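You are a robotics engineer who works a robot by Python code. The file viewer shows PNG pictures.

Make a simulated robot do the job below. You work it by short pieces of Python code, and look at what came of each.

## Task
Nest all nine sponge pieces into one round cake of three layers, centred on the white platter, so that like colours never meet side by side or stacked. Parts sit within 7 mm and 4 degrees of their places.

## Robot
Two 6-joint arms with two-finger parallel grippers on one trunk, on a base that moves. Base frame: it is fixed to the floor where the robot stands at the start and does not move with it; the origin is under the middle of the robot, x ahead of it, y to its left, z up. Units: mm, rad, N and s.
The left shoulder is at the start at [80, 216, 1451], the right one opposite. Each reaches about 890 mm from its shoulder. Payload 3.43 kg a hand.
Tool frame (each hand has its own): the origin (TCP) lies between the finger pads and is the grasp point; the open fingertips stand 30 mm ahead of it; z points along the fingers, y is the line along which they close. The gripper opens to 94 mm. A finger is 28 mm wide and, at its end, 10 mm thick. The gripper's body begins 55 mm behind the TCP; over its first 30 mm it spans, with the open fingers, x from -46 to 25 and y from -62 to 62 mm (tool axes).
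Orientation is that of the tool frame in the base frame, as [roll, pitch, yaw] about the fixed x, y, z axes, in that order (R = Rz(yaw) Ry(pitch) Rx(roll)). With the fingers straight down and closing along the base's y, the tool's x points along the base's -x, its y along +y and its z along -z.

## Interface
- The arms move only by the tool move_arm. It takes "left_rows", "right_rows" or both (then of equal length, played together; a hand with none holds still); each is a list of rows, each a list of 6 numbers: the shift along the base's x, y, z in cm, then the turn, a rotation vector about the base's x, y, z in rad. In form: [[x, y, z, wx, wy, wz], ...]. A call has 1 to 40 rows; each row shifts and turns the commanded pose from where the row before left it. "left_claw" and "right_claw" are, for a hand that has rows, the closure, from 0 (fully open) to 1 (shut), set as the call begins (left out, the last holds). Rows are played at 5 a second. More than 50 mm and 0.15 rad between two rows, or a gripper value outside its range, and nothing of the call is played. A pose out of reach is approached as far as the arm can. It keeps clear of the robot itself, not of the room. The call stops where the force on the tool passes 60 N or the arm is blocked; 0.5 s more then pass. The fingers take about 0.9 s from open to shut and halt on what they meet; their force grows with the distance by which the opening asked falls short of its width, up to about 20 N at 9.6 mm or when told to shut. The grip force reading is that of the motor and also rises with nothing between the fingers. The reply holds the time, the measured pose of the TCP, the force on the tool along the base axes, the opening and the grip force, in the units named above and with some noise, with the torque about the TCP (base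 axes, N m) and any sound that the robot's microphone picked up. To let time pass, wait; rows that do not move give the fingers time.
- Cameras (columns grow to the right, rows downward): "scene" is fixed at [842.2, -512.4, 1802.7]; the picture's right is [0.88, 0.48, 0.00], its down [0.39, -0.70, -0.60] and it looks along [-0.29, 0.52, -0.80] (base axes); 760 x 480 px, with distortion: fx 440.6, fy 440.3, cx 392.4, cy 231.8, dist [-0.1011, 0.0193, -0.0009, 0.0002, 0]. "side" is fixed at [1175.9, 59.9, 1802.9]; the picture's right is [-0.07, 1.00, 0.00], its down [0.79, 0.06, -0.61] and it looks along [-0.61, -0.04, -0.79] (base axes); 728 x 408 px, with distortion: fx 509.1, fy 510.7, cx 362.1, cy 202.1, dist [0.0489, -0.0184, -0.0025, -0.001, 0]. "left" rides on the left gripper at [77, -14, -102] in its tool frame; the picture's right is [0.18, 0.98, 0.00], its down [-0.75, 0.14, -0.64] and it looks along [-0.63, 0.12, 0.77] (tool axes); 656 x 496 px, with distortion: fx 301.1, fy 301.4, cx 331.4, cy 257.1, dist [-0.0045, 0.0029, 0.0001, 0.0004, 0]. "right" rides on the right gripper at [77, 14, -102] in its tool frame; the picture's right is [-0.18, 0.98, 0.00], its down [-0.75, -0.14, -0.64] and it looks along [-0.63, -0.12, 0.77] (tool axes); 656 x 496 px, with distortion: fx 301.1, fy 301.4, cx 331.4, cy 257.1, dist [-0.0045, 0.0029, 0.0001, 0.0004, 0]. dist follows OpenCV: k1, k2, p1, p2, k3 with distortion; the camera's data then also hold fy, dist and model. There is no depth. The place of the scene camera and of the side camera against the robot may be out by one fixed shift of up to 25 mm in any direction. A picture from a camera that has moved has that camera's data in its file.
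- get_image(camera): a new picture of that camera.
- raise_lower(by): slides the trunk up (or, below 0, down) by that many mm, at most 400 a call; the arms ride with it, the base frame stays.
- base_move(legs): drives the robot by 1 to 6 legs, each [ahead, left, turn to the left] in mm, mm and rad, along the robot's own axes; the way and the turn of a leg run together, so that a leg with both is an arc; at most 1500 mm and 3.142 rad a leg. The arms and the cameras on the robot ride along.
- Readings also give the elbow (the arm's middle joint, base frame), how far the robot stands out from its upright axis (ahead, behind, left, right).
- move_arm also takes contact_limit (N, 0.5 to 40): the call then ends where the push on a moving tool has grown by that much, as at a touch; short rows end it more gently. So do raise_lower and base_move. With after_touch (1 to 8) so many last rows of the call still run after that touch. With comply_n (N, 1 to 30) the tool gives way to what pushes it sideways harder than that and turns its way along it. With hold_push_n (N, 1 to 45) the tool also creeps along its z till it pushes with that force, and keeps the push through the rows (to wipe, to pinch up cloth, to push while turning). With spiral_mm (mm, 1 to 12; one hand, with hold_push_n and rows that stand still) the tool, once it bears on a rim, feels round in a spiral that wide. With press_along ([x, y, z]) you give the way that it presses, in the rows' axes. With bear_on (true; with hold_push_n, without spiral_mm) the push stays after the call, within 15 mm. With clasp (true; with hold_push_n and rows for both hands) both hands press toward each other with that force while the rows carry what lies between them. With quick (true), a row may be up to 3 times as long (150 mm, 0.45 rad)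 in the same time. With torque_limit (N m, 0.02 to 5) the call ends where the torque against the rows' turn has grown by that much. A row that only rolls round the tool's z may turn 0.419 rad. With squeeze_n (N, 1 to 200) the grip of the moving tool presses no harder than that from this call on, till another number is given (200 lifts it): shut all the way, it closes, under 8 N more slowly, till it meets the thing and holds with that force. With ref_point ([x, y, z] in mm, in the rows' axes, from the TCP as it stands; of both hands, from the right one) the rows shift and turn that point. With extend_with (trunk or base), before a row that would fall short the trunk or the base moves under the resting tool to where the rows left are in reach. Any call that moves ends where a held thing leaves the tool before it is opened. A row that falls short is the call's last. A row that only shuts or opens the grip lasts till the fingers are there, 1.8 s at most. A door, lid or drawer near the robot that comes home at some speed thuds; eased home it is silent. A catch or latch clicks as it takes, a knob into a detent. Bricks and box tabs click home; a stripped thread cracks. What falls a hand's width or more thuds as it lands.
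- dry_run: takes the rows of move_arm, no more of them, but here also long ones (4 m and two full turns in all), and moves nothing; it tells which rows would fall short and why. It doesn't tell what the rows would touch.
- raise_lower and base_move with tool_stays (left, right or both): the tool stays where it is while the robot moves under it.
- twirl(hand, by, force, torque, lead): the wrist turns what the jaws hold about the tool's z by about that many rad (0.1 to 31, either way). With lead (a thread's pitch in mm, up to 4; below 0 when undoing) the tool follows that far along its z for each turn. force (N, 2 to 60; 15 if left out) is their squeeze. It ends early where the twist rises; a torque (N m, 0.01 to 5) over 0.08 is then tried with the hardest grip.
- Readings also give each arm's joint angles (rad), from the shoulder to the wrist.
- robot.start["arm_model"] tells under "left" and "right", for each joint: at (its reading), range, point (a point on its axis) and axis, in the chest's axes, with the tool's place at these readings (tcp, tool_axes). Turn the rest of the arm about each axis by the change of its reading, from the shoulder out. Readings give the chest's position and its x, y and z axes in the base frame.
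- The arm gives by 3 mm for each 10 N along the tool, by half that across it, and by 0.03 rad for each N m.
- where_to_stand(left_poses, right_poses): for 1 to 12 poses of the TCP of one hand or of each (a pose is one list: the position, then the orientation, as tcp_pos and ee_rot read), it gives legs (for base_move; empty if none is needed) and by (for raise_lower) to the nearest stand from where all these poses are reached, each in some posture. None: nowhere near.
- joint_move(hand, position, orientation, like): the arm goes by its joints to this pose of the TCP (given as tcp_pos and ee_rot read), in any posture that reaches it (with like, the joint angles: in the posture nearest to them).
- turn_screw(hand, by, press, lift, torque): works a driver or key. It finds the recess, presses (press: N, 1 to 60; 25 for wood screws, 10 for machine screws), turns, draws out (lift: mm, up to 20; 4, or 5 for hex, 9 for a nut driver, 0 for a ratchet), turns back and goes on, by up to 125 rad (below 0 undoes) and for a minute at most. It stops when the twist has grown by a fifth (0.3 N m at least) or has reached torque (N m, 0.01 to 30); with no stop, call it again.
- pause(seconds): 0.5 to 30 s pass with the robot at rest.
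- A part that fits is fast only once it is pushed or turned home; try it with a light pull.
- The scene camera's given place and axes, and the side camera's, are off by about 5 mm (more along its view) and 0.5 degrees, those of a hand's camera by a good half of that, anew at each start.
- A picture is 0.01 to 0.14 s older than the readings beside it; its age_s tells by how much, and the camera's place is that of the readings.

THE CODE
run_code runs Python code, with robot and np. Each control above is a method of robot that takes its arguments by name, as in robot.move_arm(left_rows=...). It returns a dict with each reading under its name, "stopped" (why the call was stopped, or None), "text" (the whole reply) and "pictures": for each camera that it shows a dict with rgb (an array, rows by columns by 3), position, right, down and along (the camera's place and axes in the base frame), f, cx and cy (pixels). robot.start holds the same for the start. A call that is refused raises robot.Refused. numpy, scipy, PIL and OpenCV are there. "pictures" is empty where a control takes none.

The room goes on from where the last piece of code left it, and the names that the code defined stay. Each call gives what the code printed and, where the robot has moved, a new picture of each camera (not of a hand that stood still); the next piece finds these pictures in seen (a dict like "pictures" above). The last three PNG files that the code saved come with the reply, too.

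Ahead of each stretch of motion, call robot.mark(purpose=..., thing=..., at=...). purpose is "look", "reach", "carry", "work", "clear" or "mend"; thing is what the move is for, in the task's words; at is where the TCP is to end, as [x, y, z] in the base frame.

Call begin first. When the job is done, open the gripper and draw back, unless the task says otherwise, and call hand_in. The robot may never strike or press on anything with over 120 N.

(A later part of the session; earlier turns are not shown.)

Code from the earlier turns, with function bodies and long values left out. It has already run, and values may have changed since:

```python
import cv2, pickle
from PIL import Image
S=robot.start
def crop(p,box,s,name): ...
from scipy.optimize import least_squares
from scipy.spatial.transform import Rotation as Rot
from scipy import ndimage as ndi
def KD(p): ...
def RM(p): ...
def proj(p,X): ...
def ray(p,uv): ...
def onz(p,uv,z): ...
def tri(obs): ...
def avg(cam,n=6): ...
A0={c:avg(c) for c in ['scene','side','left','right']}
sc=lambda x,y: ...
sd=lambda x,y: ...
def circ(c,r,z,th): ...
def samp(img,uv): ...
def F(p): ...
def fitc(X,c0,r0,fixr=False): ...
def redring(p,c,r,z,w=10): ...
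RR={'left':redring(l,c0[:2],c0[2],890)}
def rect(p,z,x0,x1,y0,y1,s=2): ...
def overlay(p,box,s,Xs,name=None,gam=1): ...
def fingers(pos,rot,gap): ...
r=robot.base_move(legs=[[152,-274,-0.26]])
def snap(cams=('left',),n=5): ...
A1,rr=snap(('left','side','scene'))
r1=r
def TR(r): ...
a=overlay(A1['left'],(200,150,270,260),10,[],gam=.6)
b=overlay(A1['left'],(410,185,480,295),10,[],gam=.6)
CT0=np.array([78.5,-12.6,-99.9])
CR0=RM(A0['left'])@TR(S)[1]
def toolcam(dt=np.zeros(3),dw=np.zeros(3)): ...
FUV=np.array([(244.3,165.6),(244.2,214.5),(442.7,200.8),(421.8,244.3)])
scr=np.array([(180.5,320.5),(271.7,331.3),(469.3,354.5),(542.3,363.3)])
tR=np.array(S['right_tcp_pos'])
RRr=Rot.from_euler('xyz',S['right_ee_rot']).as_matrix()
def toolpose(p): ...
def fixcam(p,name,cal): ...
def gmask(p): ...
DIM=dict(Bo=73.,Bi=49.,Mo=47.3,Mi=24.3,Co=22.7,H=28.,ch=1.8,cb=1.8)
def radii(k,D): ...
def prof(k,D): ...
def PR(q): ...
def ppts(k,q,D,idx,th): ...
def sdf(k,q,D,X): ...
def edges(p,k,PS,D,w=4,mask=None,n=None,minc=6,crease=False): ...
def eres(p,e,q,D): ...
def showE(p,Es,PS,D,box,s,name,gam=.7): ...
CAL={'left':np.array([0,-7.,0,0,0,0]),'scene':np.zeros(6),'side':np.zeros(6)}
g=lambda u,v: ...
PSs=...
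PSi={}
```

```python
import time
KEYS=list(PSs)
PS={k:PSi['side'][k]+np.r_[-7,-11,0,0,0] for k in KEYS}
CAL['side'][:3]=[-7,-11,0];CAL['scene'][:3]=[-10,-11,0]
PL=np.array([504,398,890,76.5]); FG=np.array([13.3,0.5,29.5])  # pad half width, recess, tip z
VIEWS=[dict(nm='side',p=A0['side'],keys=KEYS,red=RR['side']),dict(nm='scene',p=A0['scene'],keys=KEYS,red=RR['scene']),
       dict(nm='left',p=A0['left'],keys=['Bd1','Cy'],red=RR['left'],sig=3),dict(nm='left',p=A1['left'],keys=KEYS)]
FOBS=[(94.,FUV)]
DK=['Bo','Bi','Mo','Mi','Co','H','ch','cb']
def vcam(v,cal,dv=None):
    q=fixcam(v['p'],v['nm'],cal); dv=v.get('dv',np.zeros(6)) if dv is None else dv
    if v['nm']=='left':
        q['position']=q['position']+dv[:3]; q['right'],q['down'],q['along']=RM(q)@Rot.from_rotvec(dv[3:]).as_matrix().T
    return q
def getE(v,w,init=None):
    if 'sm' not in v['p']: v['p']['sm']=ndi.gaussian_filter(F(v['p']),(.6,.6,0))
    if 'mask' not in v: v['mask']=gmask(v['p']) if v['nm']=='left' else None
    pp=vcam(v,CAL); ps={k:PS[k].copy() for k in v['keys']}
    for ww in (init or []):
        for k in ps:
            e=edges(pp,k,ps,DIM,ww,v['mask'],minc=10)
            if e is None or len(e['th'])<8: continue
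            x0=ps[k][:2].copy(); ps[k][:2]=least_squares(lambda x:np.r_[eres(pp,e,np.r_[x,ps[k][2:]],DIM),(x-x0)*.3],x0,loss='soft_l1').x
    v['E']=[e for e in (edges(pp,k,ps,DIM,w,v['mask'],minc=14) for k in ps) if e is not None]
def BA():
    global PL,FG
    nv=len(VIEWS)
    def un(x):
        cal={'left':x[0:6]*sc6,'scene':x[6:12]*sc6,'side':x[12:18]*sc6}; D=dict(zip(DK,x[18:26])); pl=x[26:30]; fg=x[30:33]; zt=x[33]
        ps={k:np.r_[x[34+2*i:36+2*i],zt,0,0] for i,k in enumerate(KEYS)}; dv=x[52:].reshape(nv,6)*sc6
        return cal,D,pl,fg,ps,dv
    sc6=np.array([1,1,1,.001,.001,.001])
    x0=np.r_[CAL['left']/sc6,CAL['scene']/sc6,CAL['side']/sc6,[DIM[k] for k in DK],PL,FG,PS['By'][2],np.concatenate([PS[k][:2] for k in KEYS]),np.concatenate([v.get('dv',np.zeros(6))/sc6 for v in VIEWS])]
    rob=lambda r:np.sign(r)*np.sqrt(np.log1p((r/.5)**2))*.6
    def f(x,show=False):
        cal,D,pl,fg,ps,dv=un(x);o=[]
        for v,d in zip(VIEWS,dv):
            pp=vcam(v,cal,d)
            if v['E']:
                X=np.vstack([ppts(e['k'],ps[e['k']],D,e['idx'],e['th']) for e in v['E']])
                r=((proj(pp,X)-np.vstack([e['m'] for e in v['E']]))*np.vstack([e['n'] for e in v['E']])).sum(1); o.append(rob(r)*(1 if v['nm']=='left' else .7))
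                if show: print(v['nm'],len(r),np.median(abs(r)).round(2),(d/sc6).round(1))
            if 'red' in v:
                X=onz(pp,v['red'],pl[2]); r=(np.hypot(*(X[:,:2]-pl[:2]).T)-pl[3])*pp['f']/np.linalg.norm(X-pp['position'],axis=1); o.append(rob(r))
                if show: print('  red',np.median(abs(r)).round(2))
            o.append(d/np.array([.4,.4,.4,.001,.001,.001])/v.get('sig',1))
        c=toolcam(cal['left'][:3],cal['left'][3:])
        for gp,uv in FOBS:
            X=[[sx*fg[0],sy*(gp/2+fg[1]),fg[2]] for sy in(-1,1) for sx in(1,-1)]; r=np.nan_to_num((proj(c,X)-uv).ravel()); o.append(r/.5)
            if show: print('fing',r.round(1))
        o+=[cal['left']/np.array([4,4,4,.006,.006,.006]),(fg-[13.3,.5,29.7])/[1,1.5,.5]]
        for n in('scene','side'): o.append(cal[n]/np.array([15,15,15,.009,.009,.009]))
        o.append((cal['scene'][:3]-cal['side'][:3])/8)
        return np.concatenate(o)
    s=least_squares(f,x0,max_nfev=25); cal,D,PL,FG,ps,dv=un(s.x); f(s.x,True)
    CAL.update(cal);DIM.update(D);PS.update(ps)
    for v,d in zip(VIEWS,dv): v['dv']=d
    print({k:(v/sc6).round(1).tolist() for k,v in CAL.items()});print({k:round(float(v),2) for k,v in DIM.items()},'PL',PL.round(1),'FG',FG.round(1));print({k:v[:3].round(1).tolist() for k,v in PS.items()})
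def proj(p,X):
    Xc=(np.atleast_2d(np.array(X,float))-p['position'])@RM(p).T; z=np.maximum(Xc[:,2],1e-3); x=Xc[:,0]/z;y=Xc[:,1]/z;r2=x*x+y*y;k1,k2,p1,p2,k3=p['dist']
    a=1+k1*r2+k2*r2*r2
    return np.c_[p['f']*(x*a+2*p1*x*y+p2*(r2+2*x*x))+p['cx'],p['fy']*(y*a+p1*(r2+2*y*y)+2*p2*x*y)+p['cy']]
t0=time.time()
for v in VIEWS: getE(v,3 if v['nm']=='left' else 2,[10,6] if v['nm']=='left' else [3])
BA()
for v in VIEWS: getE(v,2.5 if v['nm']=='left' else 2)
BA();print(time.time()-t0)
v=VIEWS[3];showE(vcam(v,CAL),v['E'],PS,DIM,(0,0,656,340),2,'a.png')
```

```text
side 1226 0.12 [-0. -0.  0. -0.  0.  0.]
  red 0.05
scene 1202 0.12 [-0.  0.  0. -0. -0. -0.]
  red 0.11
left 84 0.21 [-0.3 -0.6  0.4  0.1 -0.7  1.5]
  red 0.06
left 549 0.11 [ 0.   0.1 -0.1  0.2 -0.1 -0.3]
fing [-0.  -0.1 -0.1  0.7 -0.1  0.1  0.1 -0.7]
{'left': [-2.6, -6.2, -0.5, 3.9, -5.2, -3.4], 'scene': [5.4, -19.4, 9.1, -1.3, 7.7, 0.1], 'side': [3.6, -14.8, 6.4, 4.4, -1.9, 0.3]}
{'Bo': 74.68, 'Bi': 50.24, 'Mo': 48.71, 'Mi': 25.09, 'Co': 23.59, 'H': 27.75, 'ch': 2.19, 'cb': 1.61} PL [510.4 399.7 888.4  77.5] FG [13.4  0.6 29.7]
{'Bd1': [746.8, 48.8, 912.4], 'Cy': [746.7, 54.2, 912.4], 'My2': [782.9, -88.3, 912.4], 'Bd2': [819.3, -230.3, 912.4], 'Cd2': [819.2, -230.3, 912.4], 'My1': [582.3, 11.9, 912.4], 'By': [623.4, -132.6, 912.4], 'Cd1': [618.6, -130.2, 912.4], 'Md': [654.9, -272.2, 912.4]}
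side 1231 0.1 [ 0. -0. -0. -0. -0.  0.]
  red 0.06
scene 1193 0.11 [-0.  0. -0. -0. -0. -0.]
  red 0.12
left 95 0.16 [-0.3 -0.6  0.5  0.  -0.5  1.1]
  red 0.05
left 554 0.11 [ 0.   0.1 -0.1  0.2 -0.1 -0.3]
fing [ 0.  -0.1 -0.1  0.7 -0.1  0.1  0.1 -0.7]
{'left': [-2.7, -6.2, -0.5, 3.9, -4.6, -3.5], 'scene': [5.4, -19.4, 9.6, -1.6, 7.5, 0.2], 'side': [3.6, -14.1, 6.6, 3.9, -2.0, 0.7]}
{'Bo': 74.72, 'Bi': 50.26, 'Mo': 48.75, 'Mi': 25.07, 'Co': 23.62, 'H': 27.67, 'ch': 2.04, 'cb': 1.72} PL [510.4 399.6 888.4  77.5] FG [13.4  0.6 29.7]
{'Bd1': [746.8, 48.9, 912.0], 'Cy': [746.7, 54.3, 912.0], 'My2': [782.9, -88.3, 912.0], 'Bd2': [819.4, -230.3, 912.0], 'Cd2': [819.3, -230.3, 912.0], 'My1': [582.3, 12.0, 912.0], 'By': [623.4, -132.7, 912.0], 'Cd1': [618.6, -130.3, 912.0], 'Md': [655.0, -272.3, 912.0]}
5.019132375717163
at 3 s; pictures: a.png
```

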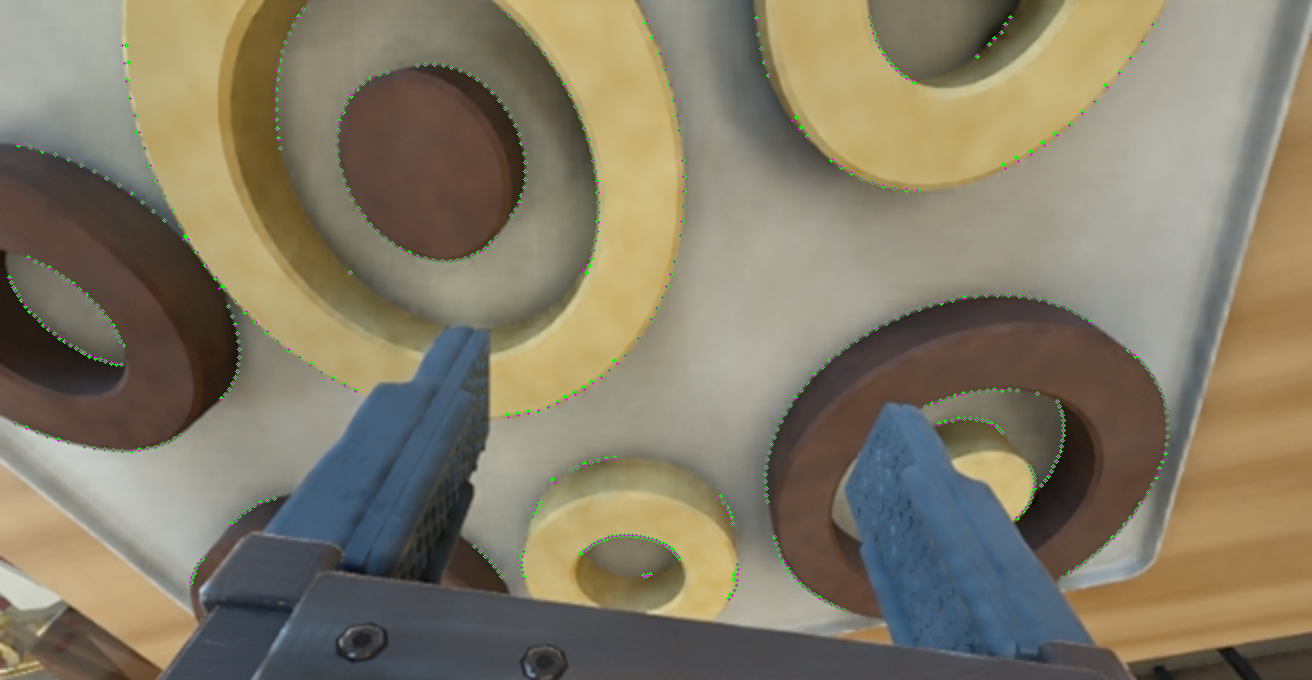

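```python
HD=-0.248
def Rdown(h): return Rot.from_euler('xyz',[np.pi,0,np.pi+h]).as_matrix()
def yh(h=None): return Rdown(HD if h is None else h)[:,1]
LAST=[r1]
def now(n=4):
    T=[];Q=[]
    for i in range(n):
        t,R=toolpose(robot.get_image(camera='left')['pictures']['left']);T.append(t);Q.append(R)
    return np.mean(T,0),Rot.from_matrix(np.array(Q)).mean().as_matrix()
def path(t0,wps,v=42,rad=25,nmin=2):
    W=[np.array(t0,float)]+[np.array(w,float) for w in wps]; pts=[W[0]]
    for i in range(1,len(W)-1):
        a,b,c=W[i-1],W[i],W[i+1]; la,lc=np.linalg.norm(b-a),np.linalg.norm(c-b)
        p0=b+(a-b)*min(rad/la,.45);p2=b+(c-b)*min(rad/lc,.45)
        for u in np.linspace(0,1,12): pts.append((1-u)**2*p0+2*u*(1-u)*b+u*u*p2)
    pts.append(W[-1]);pts=np.array(pts); s=np.r_[0,np.cumsum(np.linalg.norm(np.diff(pts,axis=0),axis=1))]; L=s[-1]
    n=nmin
    while True:
        st=np.minimum(np.minimum(np.arange(n)+.6,np.arange(n)[::-1]+.6)*v/3.5,v)
        if st.sum()>=L: break
        n+=1
    u=np.r_[0,np.cumsum(st)]/st.sum()
    return np.stack([np.interp(u*L,s,pts[:,k]) for k in range(3)],1),u
def mkrows(wps,R1=None,v=42,rad=25,frm=None,nmin=2):
    t,R=frm or now(); P,u=path(t,wps,v,rad,nmin)
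    w=np.zeros(3) if R1 is None else Rot.from_matrix(R1@R.T).as_rotvec()
    return np.c_[np.diff(P,axis=0)/10,np.diff(u)[:,None]*w].tolist()
def rep(r):
    LAST[0]=r
    print('t',r['time'],'stop',r['stopped'],'|',r['left_tcp_pos'],r['left_ee_rot'],'F',r['left_wrist_force'],'M',r['left_moment'],'gap',r['left_finger_gap'],r['left_finger_force'],'trunk',r['trunk travel left (down, up)'][1],'j',r['left_joint angles'])
    for ln in r['text'].split('\n'):
        if not ln.startswith(('time','left_','right_','trunk','robot x','stands','chest')): print('  >>',ln)
    return r
def go(wps,R1=None,gap=None,v=42,rad=25,nmin=2,**kw):
    rows=mkrows(wps,R1,v,rad,nmin=nmin)
    if gap is not None: kw['left_claw']=float(np.clip(1-gap/94,0,1))
    return rep(robot.move_arm(left_rows=rows,**kw))
def look(n=5):
    p=snap(('left',),n)[0]['left']; p['gap']=LAST[0]['left_finger_gap']; p['sm']=ndi.gaussian_filter(F(p),(.6,.6,0)); return p
print(now())
gp=PS['Bd1'][:3]-61.6*yh(); pre=gp+[0,0,30+15]
pp_=np.r_[PL[:2],0]-61.6*yh()
t,_=now(); W=[t,pre,gp+[0,0,12],gp+[0,0,65],pp_+[0,0,1000],pp_+[0,0,925],np.r_[PL[:2],1035],np.r_[PL[:2],915],[574,-23,980],[574,-23,925],[819,-230,925],[819,-230,985]]
print(robot.dry_run(left_rows=np.c_[np.diff(np.array(W),axis=0)/10,np.zeros((len(W)-1,3))].tolist())['text'])
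robot.mark(purpose="reach",thing="dark outer sponge ring",at=(gp+[0,0,13]).round().tolist())
go([pre],Rdown(HD),gap=42,v=30,nmin=6)
L2=look(); crop(L2,(250,140,400,280),8,'a.png')
```

```text
(array([ 665.00838139,  -61.00559931, 1000.51716242]), array([[-9.69474184e-01,  2.45191937e-01, -8.48453337e-04],
       [ 2.45189531e-01,  9.69472515e-01,  2.26651809e-03],
       [ 1.37828415e-03,  1.98929890e-03, -9.99997072e-01]]))
every row is in reach
t 4.5 stop None | [730.2, -9.3, 955.8] [-3.139, -0.004, 2.89] F [0.6, 0.0, -0.1] M [0.0, -0.02, 0.0] gap 42.4 0.0 trunk 58.0 j [0.428, 0.389, 0.0, 1.396, 0.0, -1.789, -0.428]
  >> left joints allow a turn about the tool's z of: [2.443, -3.316]
at 4 s; pictures: scene, left, side, a.png
```

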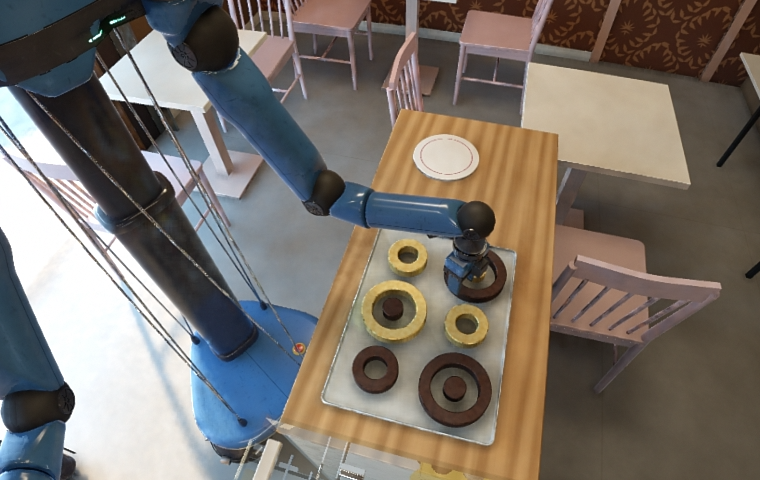

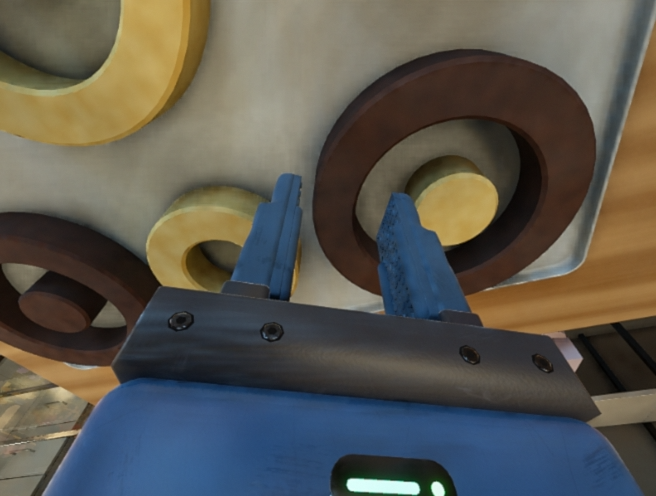

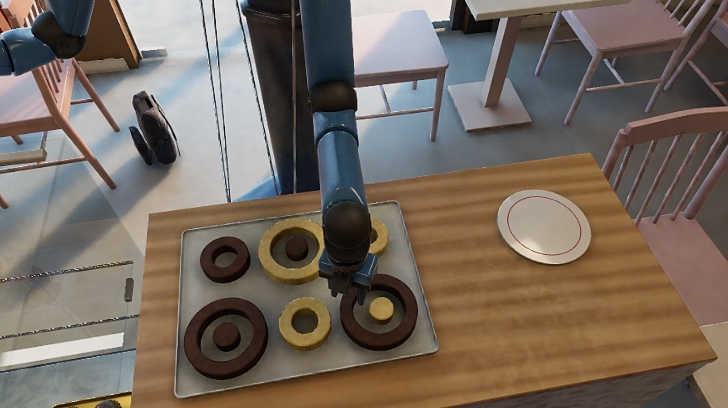

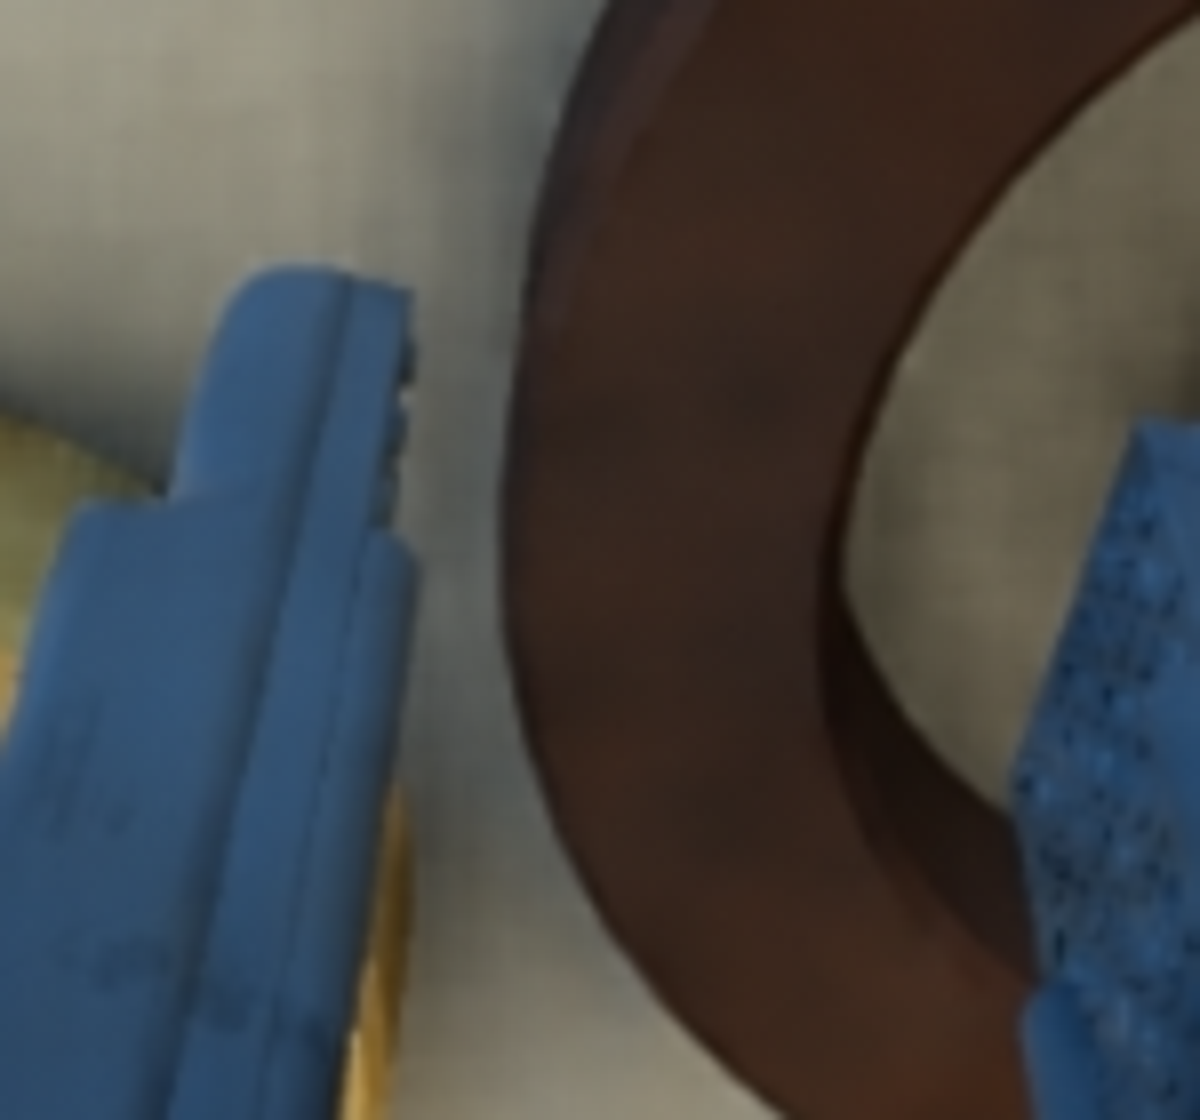

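```python
FOBS.append((42.2,np.array([(301,175.8),(np.nan,np.nan),(391.5,192),(376,237.6)])))
VIEWS.append(dict(nm='left',p=L2,keys=KEYS)); getE(VIEWS[-1],4,[10,6]); BA()
for v in VIEWS: getE(v,2.5 if v['nm']=='left' else 2)
BA()
v=VIEWS[-1];showE(vcam(v,CAL),v['E'],PS,DIM,(0,0,656,380),2,'a.png')
c=toolcam(CAL['left'][:3],CAL['left'][3:])
for u in [(412,290),(350,272),(240,300),(170,500),(78,508),(372,532),(415,555),(0,700)]:
    d=ray(c,(250+u[0]/8-.5,140+u[1]/8-.5))[0]; print(u,(c['position']+d*(13.7-c['position'][0])/d[0]).round(1))
print(pre,[now(3)[0].round(2) for i in range(3)])
```

```text
side 1231 0.11 [ 0. -0. -0. -0. -0. -0.]
  red 0.06
scene 1193 0.12 [ 0. -0.  0.  0.  0.  0.]
  red 0.11
left 95 0.16 [ 0.1 -0.4  0.5  0.6 -0.2  1.1]
  red 0.05
left 554 0.12 [ 0.4 -0.3 -0.1  0.1 -0.4 -0.7]
left 379 0.11 [-0.4  0.4 -0.   0.1  0.3  0.3]
fing [-0.1  0.  -0.2  1.1 -0.1  0.2  0.  -0.3]
fing [ 0.1 -0.1  0.   0.   0.3 -0.1 -0.1 -0.9]
{'left': [-2.3, -6.1, -0.7, 4.6, -5.2, -2.8], 'scene': [6.1, -20.6, 11.4, -2.0, 7.9, -0.4], 'side': [5.3, -14.8, 7.9, 3.8, -1.7, -0.1]}
{'Bo': 74.85, 'Bi': 50.41, 'Mo': 48.86, 'Mi': 25.15, 'Co': 23.68, 'H': 27.73, 'ch': 1.85, 'cb': 1.88} PL [510.7 400.  888.1  77.6] FG [13.5  0.7 29.7]
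{'Bd1': [747.4, 48.5, 911.8], 'Cy': [747.2, 53.7, 911.8], 'My2': [783.5, -89.0, 911.8], 'Bd2': [819.9, -231.3, 911.8], 'Cd2': [819.8, -231.3, 911.8], 'My1': [582.5, 11.7, 911.8], 'By': [623.7, -133.2, 911.8], 'Cd1': [618.8, -130.8, 911.8], 'Md': [655.1, -273.2, 911.8]}
side 1231 0.1 [-0.  0. -0. -0. -0. -0.]
  red 0.05
scene 1195 0.1 [ 0. -0.  0. -0.  0.  0.]
  red 0.11
left 96 0.19 [ 0.1 -0.4  0.4  0.6 -0.3  1. ]
  red 0.05
left 554 0.1 [ 0.4 -0.3 -0.   0.1 -0.4 -0.7]
left 383 0.1 [-0.4  0.4 -0.   0.1  0.3  0.3]
fing [-0.1  0.  -0.2  1.1 -0.1  0.2  0.  -0.3]
fing [ 0.1 -0.1  0.   0.   0.3 -0.1 -0.  -0.9]
{'left': [-2.3, -6.1, -0.7, 4.6, -5.1, -2.8], 'scene': [6.1, -20.5, 11.3, -2.0, 7.9, -0.5], 'side': [5.2, -14.8, 7.9, 3.7, -1.7, -0.1]}
{'Bo': 74.85, 'Bi': 50.41, 'Mo': 48.87, 'Mi': 25.16, 'Co': 23.67, 'H': 27.73, 'ch': 1.82, 'cb': 1.91} PL [510.7 400.  888.1  77.6] FG [13.5  0.7 29.7]
{'Bd1': [747.4, 48.4, 911.8], 'Cy': [747.2, 53.7, 911.8], 'My2': [783.5, -88.9, 911.8], 'Bd2': [819.8, -231.3, 911.8], 'Cd2': [819.8, -231.3, 911.8], 'My1': [582.5, 11.7, 911.8], 'By': [623.7, -133.2, 911.8], 'Cd1': [618.8, -130.8, 911.8], 'Md': [655.1, -273.2, 911.8]}
(412, 290) [ 13.7 -21.9  29.3]
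(350, 272) [ 13.7 -25.5  30.1]
(240, 300) [ 13.7 -31.   24.3]
(170, 500) [ 13.7 -31.4   2.2]
(78, 508) [ 13.7 -35.4   0.1]
(372, 532) [ 13.7 -21.6   2.4]
(415, 555) [ 13.7 -19.3   0.9]
(0, 700) [ 13.7 -35.7 -16. ]
[731.70131416 -10.78206748 957.04472676] [array([731.81,  -9.95, 956.6 ]), array([731.81,  -9.95, 956.6 ]), array([731.81,  -9.95, 956.6 ])]
at 4 s; pictures: a.png
```

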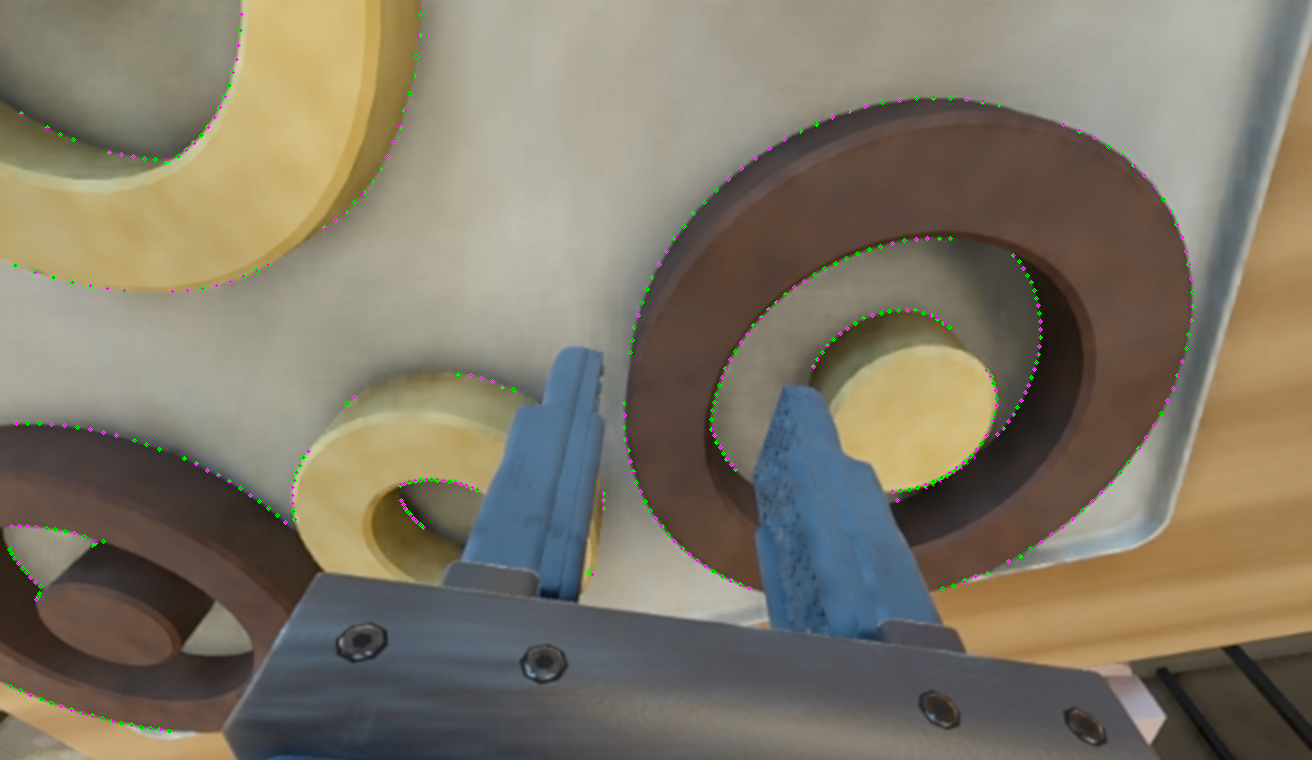

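```python
OFF={'B':61.7,'M':35.05,'C':0.}
def shut(n=12): return rep(robot.move_arm(left_rows=[[0]*6],left_claw=1.0,squeeze_n=n))
def lcam(p): return fixcam(p,'left',CAL)
def fitp(p,ps,k,dof=(0,1),ws=(8,5,3,2.5),prior=None,crease=False,minc=10,cam=None,mask=None,quiet=False):
    pp=cam or lcam(p)
    if cam is None:
        if 'mask' not in p: p['mask']=gmask(p)
        mask=p['mask']
    dof=list(dof); q0=ps[k].copy(); sg=np.array(prior or [5,5,3,.05,.05])[dof]
    def mk(x): q=ps[k].copy(); q[dof]=x; return q
    for w in ws:
        e=edges(pp,k,ps,DIM,w,mask,n={'B':200,'M':160,'C':120}[k[0]],minc=minc,crease=crease)
        if e is None: print(k,'no edges'); return None
        s=least_squares(lambda x:np.r_[eres(pp,e,mk(x),DIM),(x-q0[dof])/sg*.5],ps[k][dof],loss='soft_l1' if w>4 else 'cauchy',f_scale=1 if w>4 else .5,x_scale=sg); ps[k]=mk(s.x)
    if not quiet: print(k,ps[k][:3].round(2),'tilt deg',np.degrees(ps[k][3:]).round(2),'n',len(e['th']),'res',np.median(abs(s.fun)).round(2))
    return e
gp=PS['Bd1'][:3]-OFF['B']*yh()
go([gp+[0,0,10]],Rdown(HD),v=20)
shut(12)
p=look(); ps={k:v.copy() for k,v in PS.items()}
E=[fitp(p,ps,k,d) for k,d in(('Bd1',range(5)),('Cy',(0,1,2)),('My2',(0,1)))]; print(toolpose(p)[0])
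showE(lcam(p),E,ps,DIM,(0,0,656,380),2,'a.png')
```

```text
t 5.9 stop None | [731.0, -10.8, 922.3] [-3.139, 0.007, 2.891] F [-0.1, 0.5, -0.5] M [0.02, -0.03, 0.02] gap 42.4 0.2 trunk 58.0 j [0.426, 0.38, 0.0, 1.306, 0.005, -1.679, -0.426]
  >> left joints allow a turn about the tool's z of: [2.443, -3.316]
t 7.2 stop None | [730.7, -10.9, 921.7] [-3.139, 0.007, 2.893] F [0.9, -0.3, 1.0] M [-0.02, 0.0, 0.03] gap 25.3 11.1 trunk 58.0 j [0.428, 0.38, 0.0, 1.302, 0.005, -1.677, -0.426]
  >> left joints allow a turn about the tool's z of: [2.443, -3.316]
Bd1 [747.89  48.14 911.67] tilt deg [-0.17  0.05] n 169 res 0.1
Cy [745.63  52.63 912.06] tilt deg [0. 0.] n 108 res 0.1
My2 [782.39 -89.42 911.81] tilt deg [0. 0.] n 58 res 0.13
[731.05809817 -11.41840039 922.15881271]
at 7 s; pictures: scene, left, side, a.png
```

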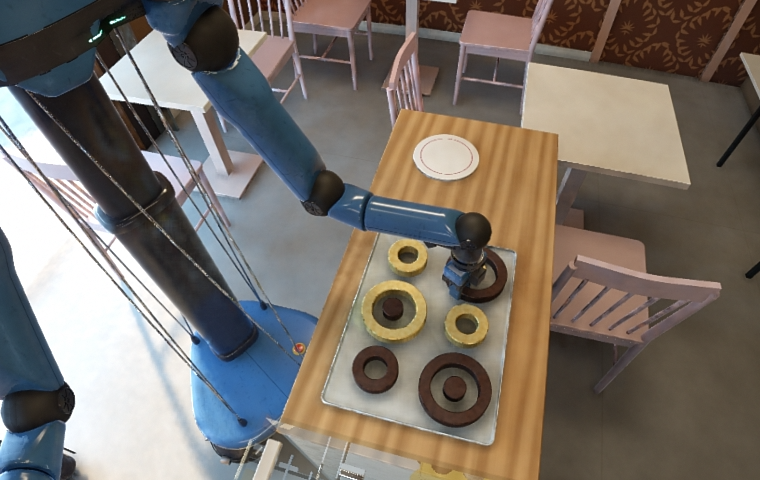

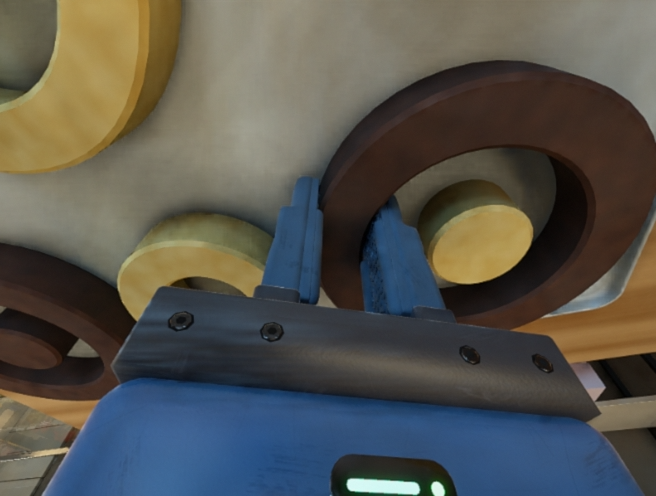

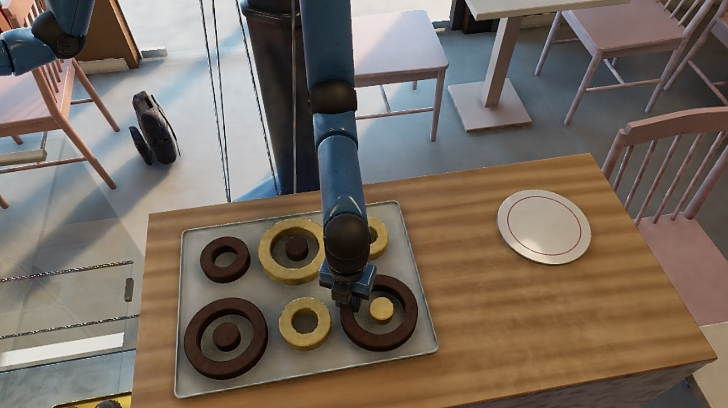

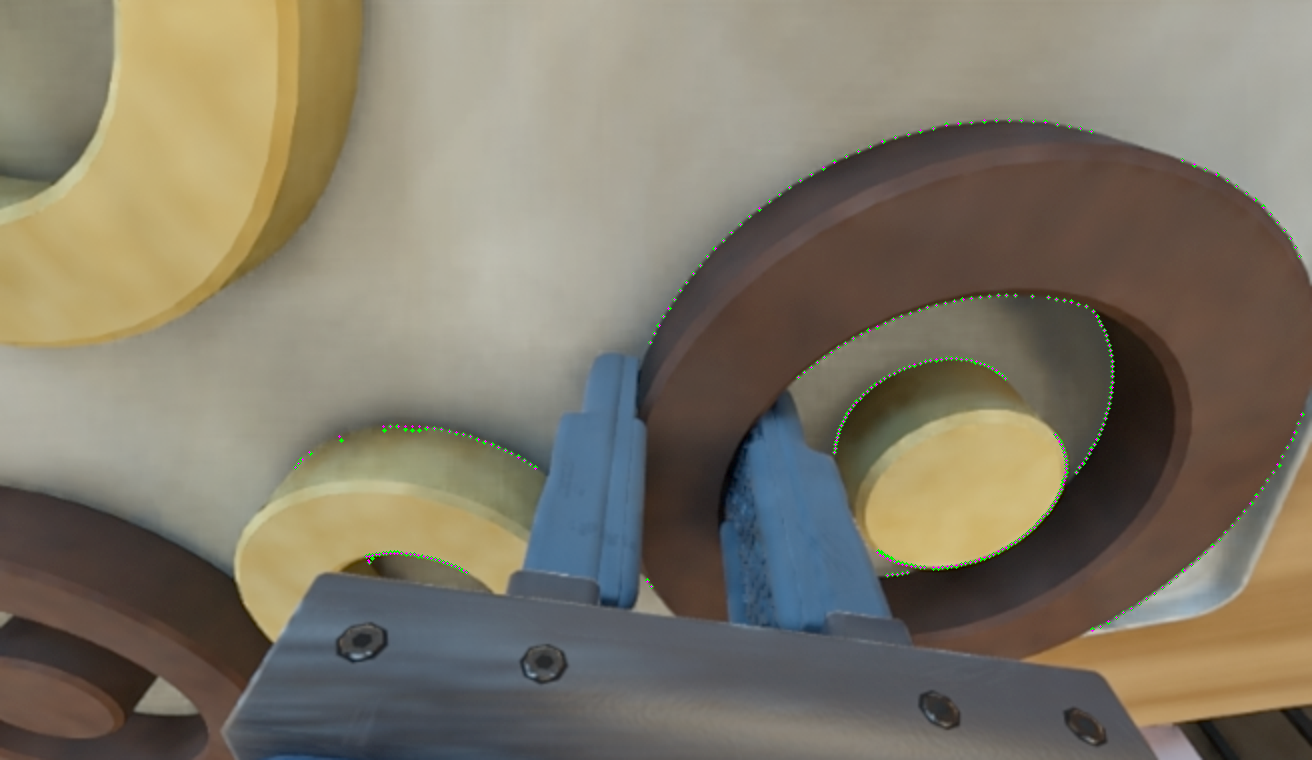

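```python
def intool(p,q):
    t,R=toolpose(p); return (q[:3]-t)@R, PR(q)[:,2]@R
def fromtool(p,h):
    t,R=toolpose(p); n=R@h[1]; return np.r_[t+R@h[0],-n[1],n[0]]
held=intool(p,ps['Bd1']); print(held)
t,R=now(); H=DIM['H']
tgt=np.r_[PL[:2],PL[2]+H]-R@held[0]
robot.mark(purpose="carry",thing="dark outer sponge ring",at=tgt.round().tolist())
go([t+[0,0,60],np.r_[tgt[:2],t[2]+60],tgt+[0,0,14]],v=42,rad=26)
p=look(); ps={'Bd1':fromtool(p,held)}
E=[fitp(p,ps,'Bd1',range(5))]; print(intool(p,ps['Bd1']))
th=np.linspace(0,2*np.pi,120)
showE(lcam(p),E,ps,DIM,(200,0,656,380),3,'a.png')
overlay(lcam(p),(200,0,656,380),3,[circ(PL,PL[3],PL[2],th),circ(PL,100,PL[2],th)],'b.png')
```

```text
(array([-1.65364466, 61.89023937, 10.35862637]), array([-7.52123246e-03,  6.74940634e-04, -9.99971487e-01]))
t 10.8 stop None | [493.5, 341.3, 940.5] [-3.138, 0.009, 2.891] F [0.0, -0.6, -1.3] M [-0.08, -0.02, 0.04] gap 25.3 10.9 trunk 58.0 j [1.311, 0.422, 0.0, 1.297, 0.007, -1.719, -1.311]
  >> left joints allow a turn about the tool's z of: [1.571, -4.189]
Bd1 [512.39 400.28 929.56] tilt deg [-0.34  0.06] n 164 res 0.1
(array([-1.95857993, 61.98240466, 10.52178803]), array([-0.00707477,  0.00158893, -0.99997371]))
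at 11 s; pictures: scene, left, side, a.png, b.png
```

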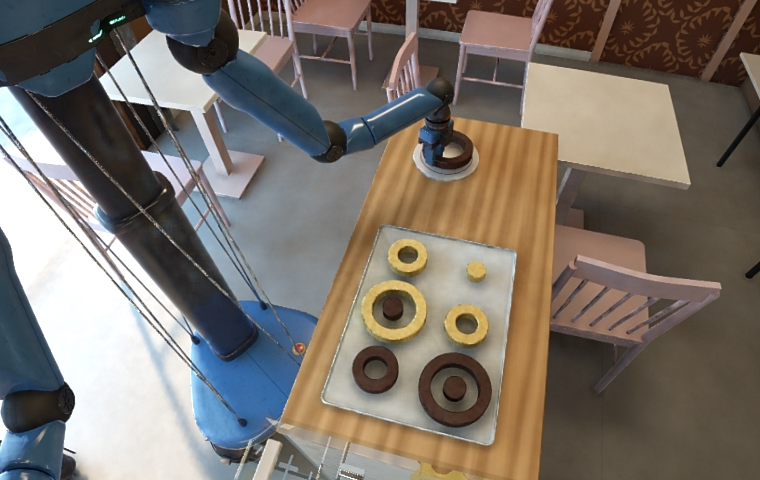

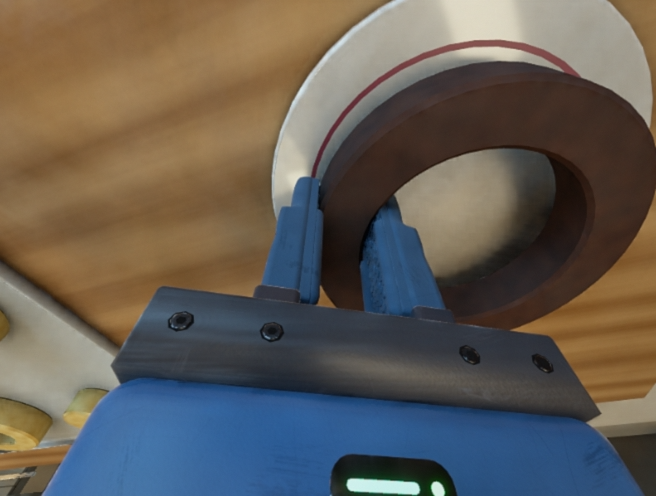

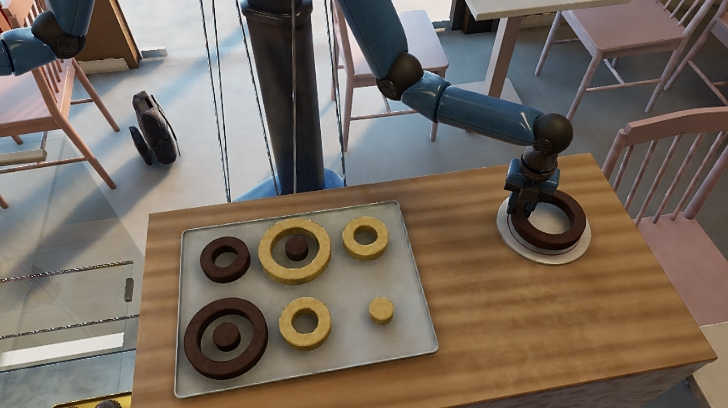

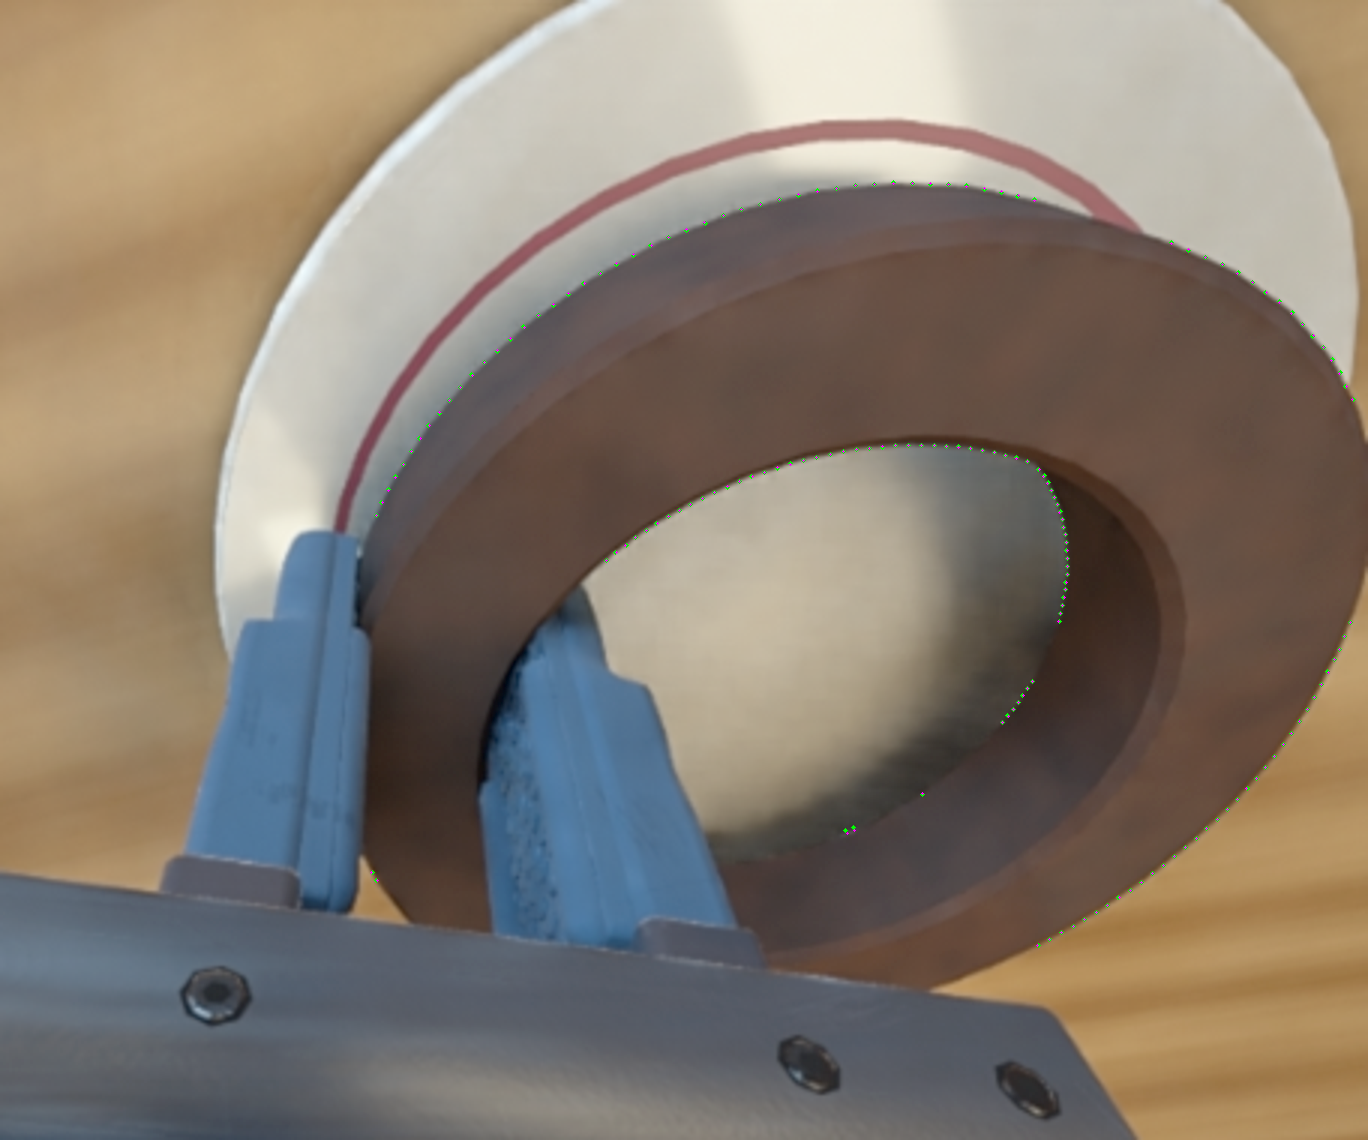

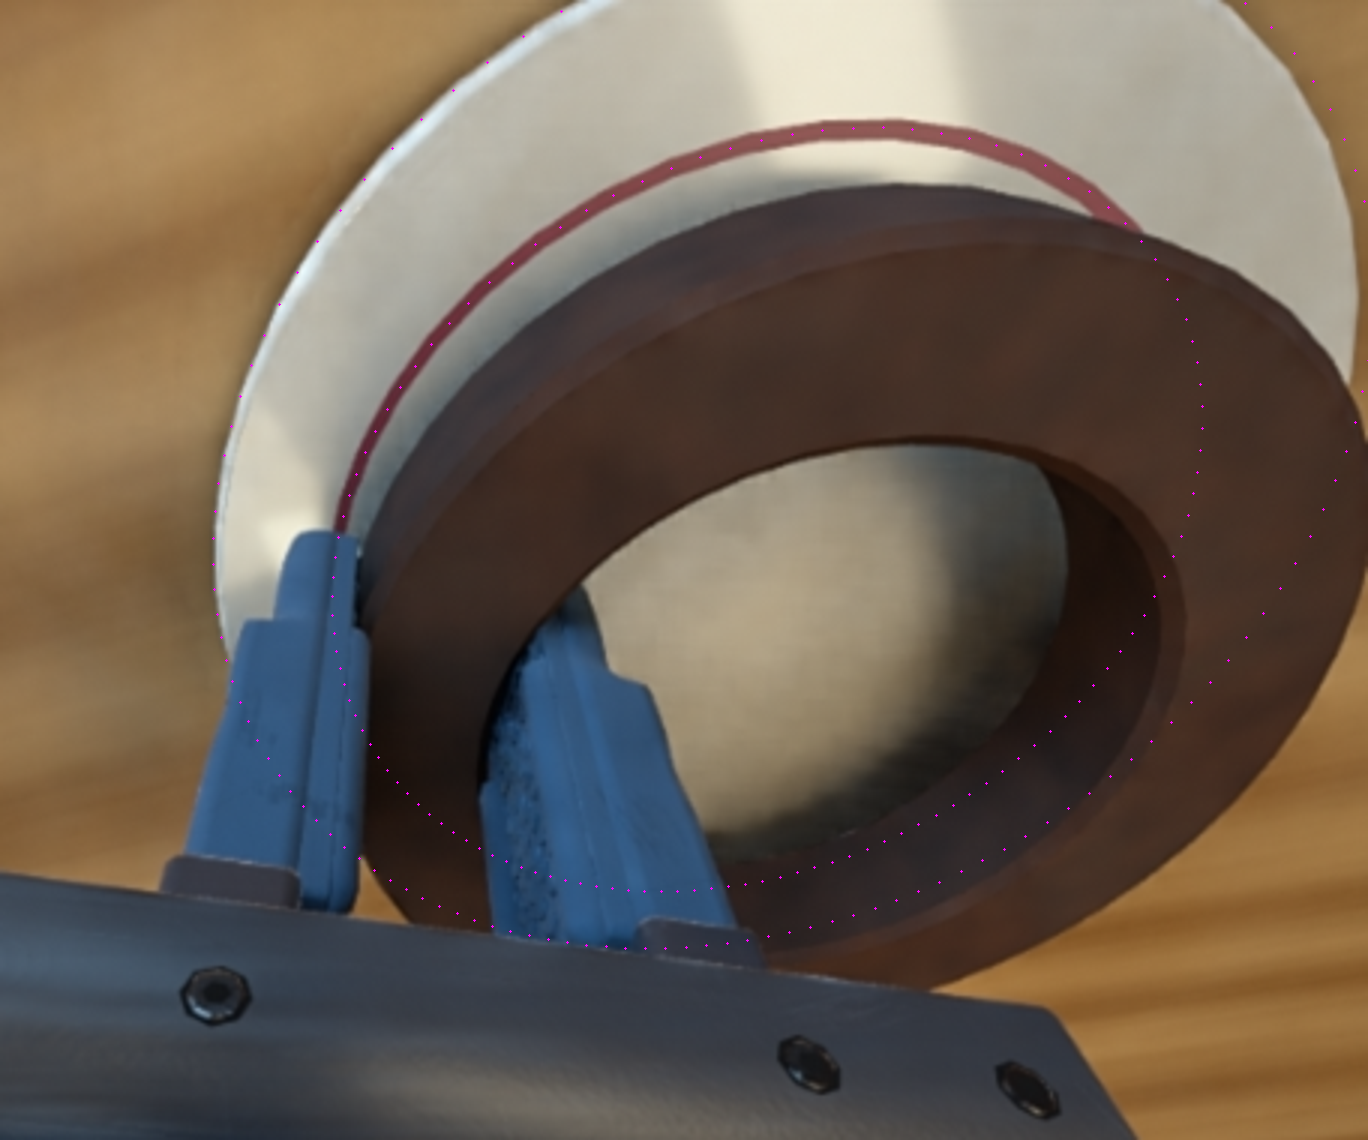

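```python
pp=lcam(p); u=redring(pp,PL[:2],PL[3],PL[2],6); u=u[(u[:,1]<175)&((u[:,0]<400)|(u[:,1]<66))]; c=fitc(onz(pp,u,PL[2]),PL,PL[3],True);print(c,fitc(onz(pp,u,PL[2]),PL,PL[3]))
t,R=now(); print(t,tgt)
d=np.r_[c[0]-ps['Bd1'][:2],PL[2]+H-ps['Bd1'][2]]; held=intool(p,ps['Bd1'])
go([t+[d[0],d[1],d[2]+6],t+d+[0,0,-1]],v=5,rad=3,contact_limit=3)
p=look(); ps={'Bd1':fromtool(p,held)}
E=[fitp(p,ps,'Bd1',range(5))]; print(intool(p,ps['Bd1']),toolpose(p)[0])
```

```text
(array([510.95786023, 399.68057573]), np.float64(0.03584807657537681), 50) (array([510.83267774, 399.63049564,  77.48659664]), np.float64(0.03896373814994547), 50)
[495.21276209 340.73595287 940.34102764] [493.91178071 340.43693133 926.33617311]
t 12.5 stop None | [492.8, 342.3, 925.3] [3.141, 0.008, 2.893] F [-0.9, 0.5, -0.5] M [0.06, -0.05, 0.06] gap 25.3 10.6 trunk 58.0 j [1.314, 0.417, 0.0, 1.258, 0.007, -1.672, -1.312]
  >> left joints allow a turn about the tool's z of: [1.571, -4.189]
Bd1 [509.64 400.17 916.78] tilt deg [0.06 0.07] n 202 res 0.1
(array([-1.98526303, 61.96606836, 10.47408422]), array([-0.00755316,  0.00145382, -0.99997042])) [492.43239678 340.58686105 927.10873123]
at 12 s; pictures: scene, left, side
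```

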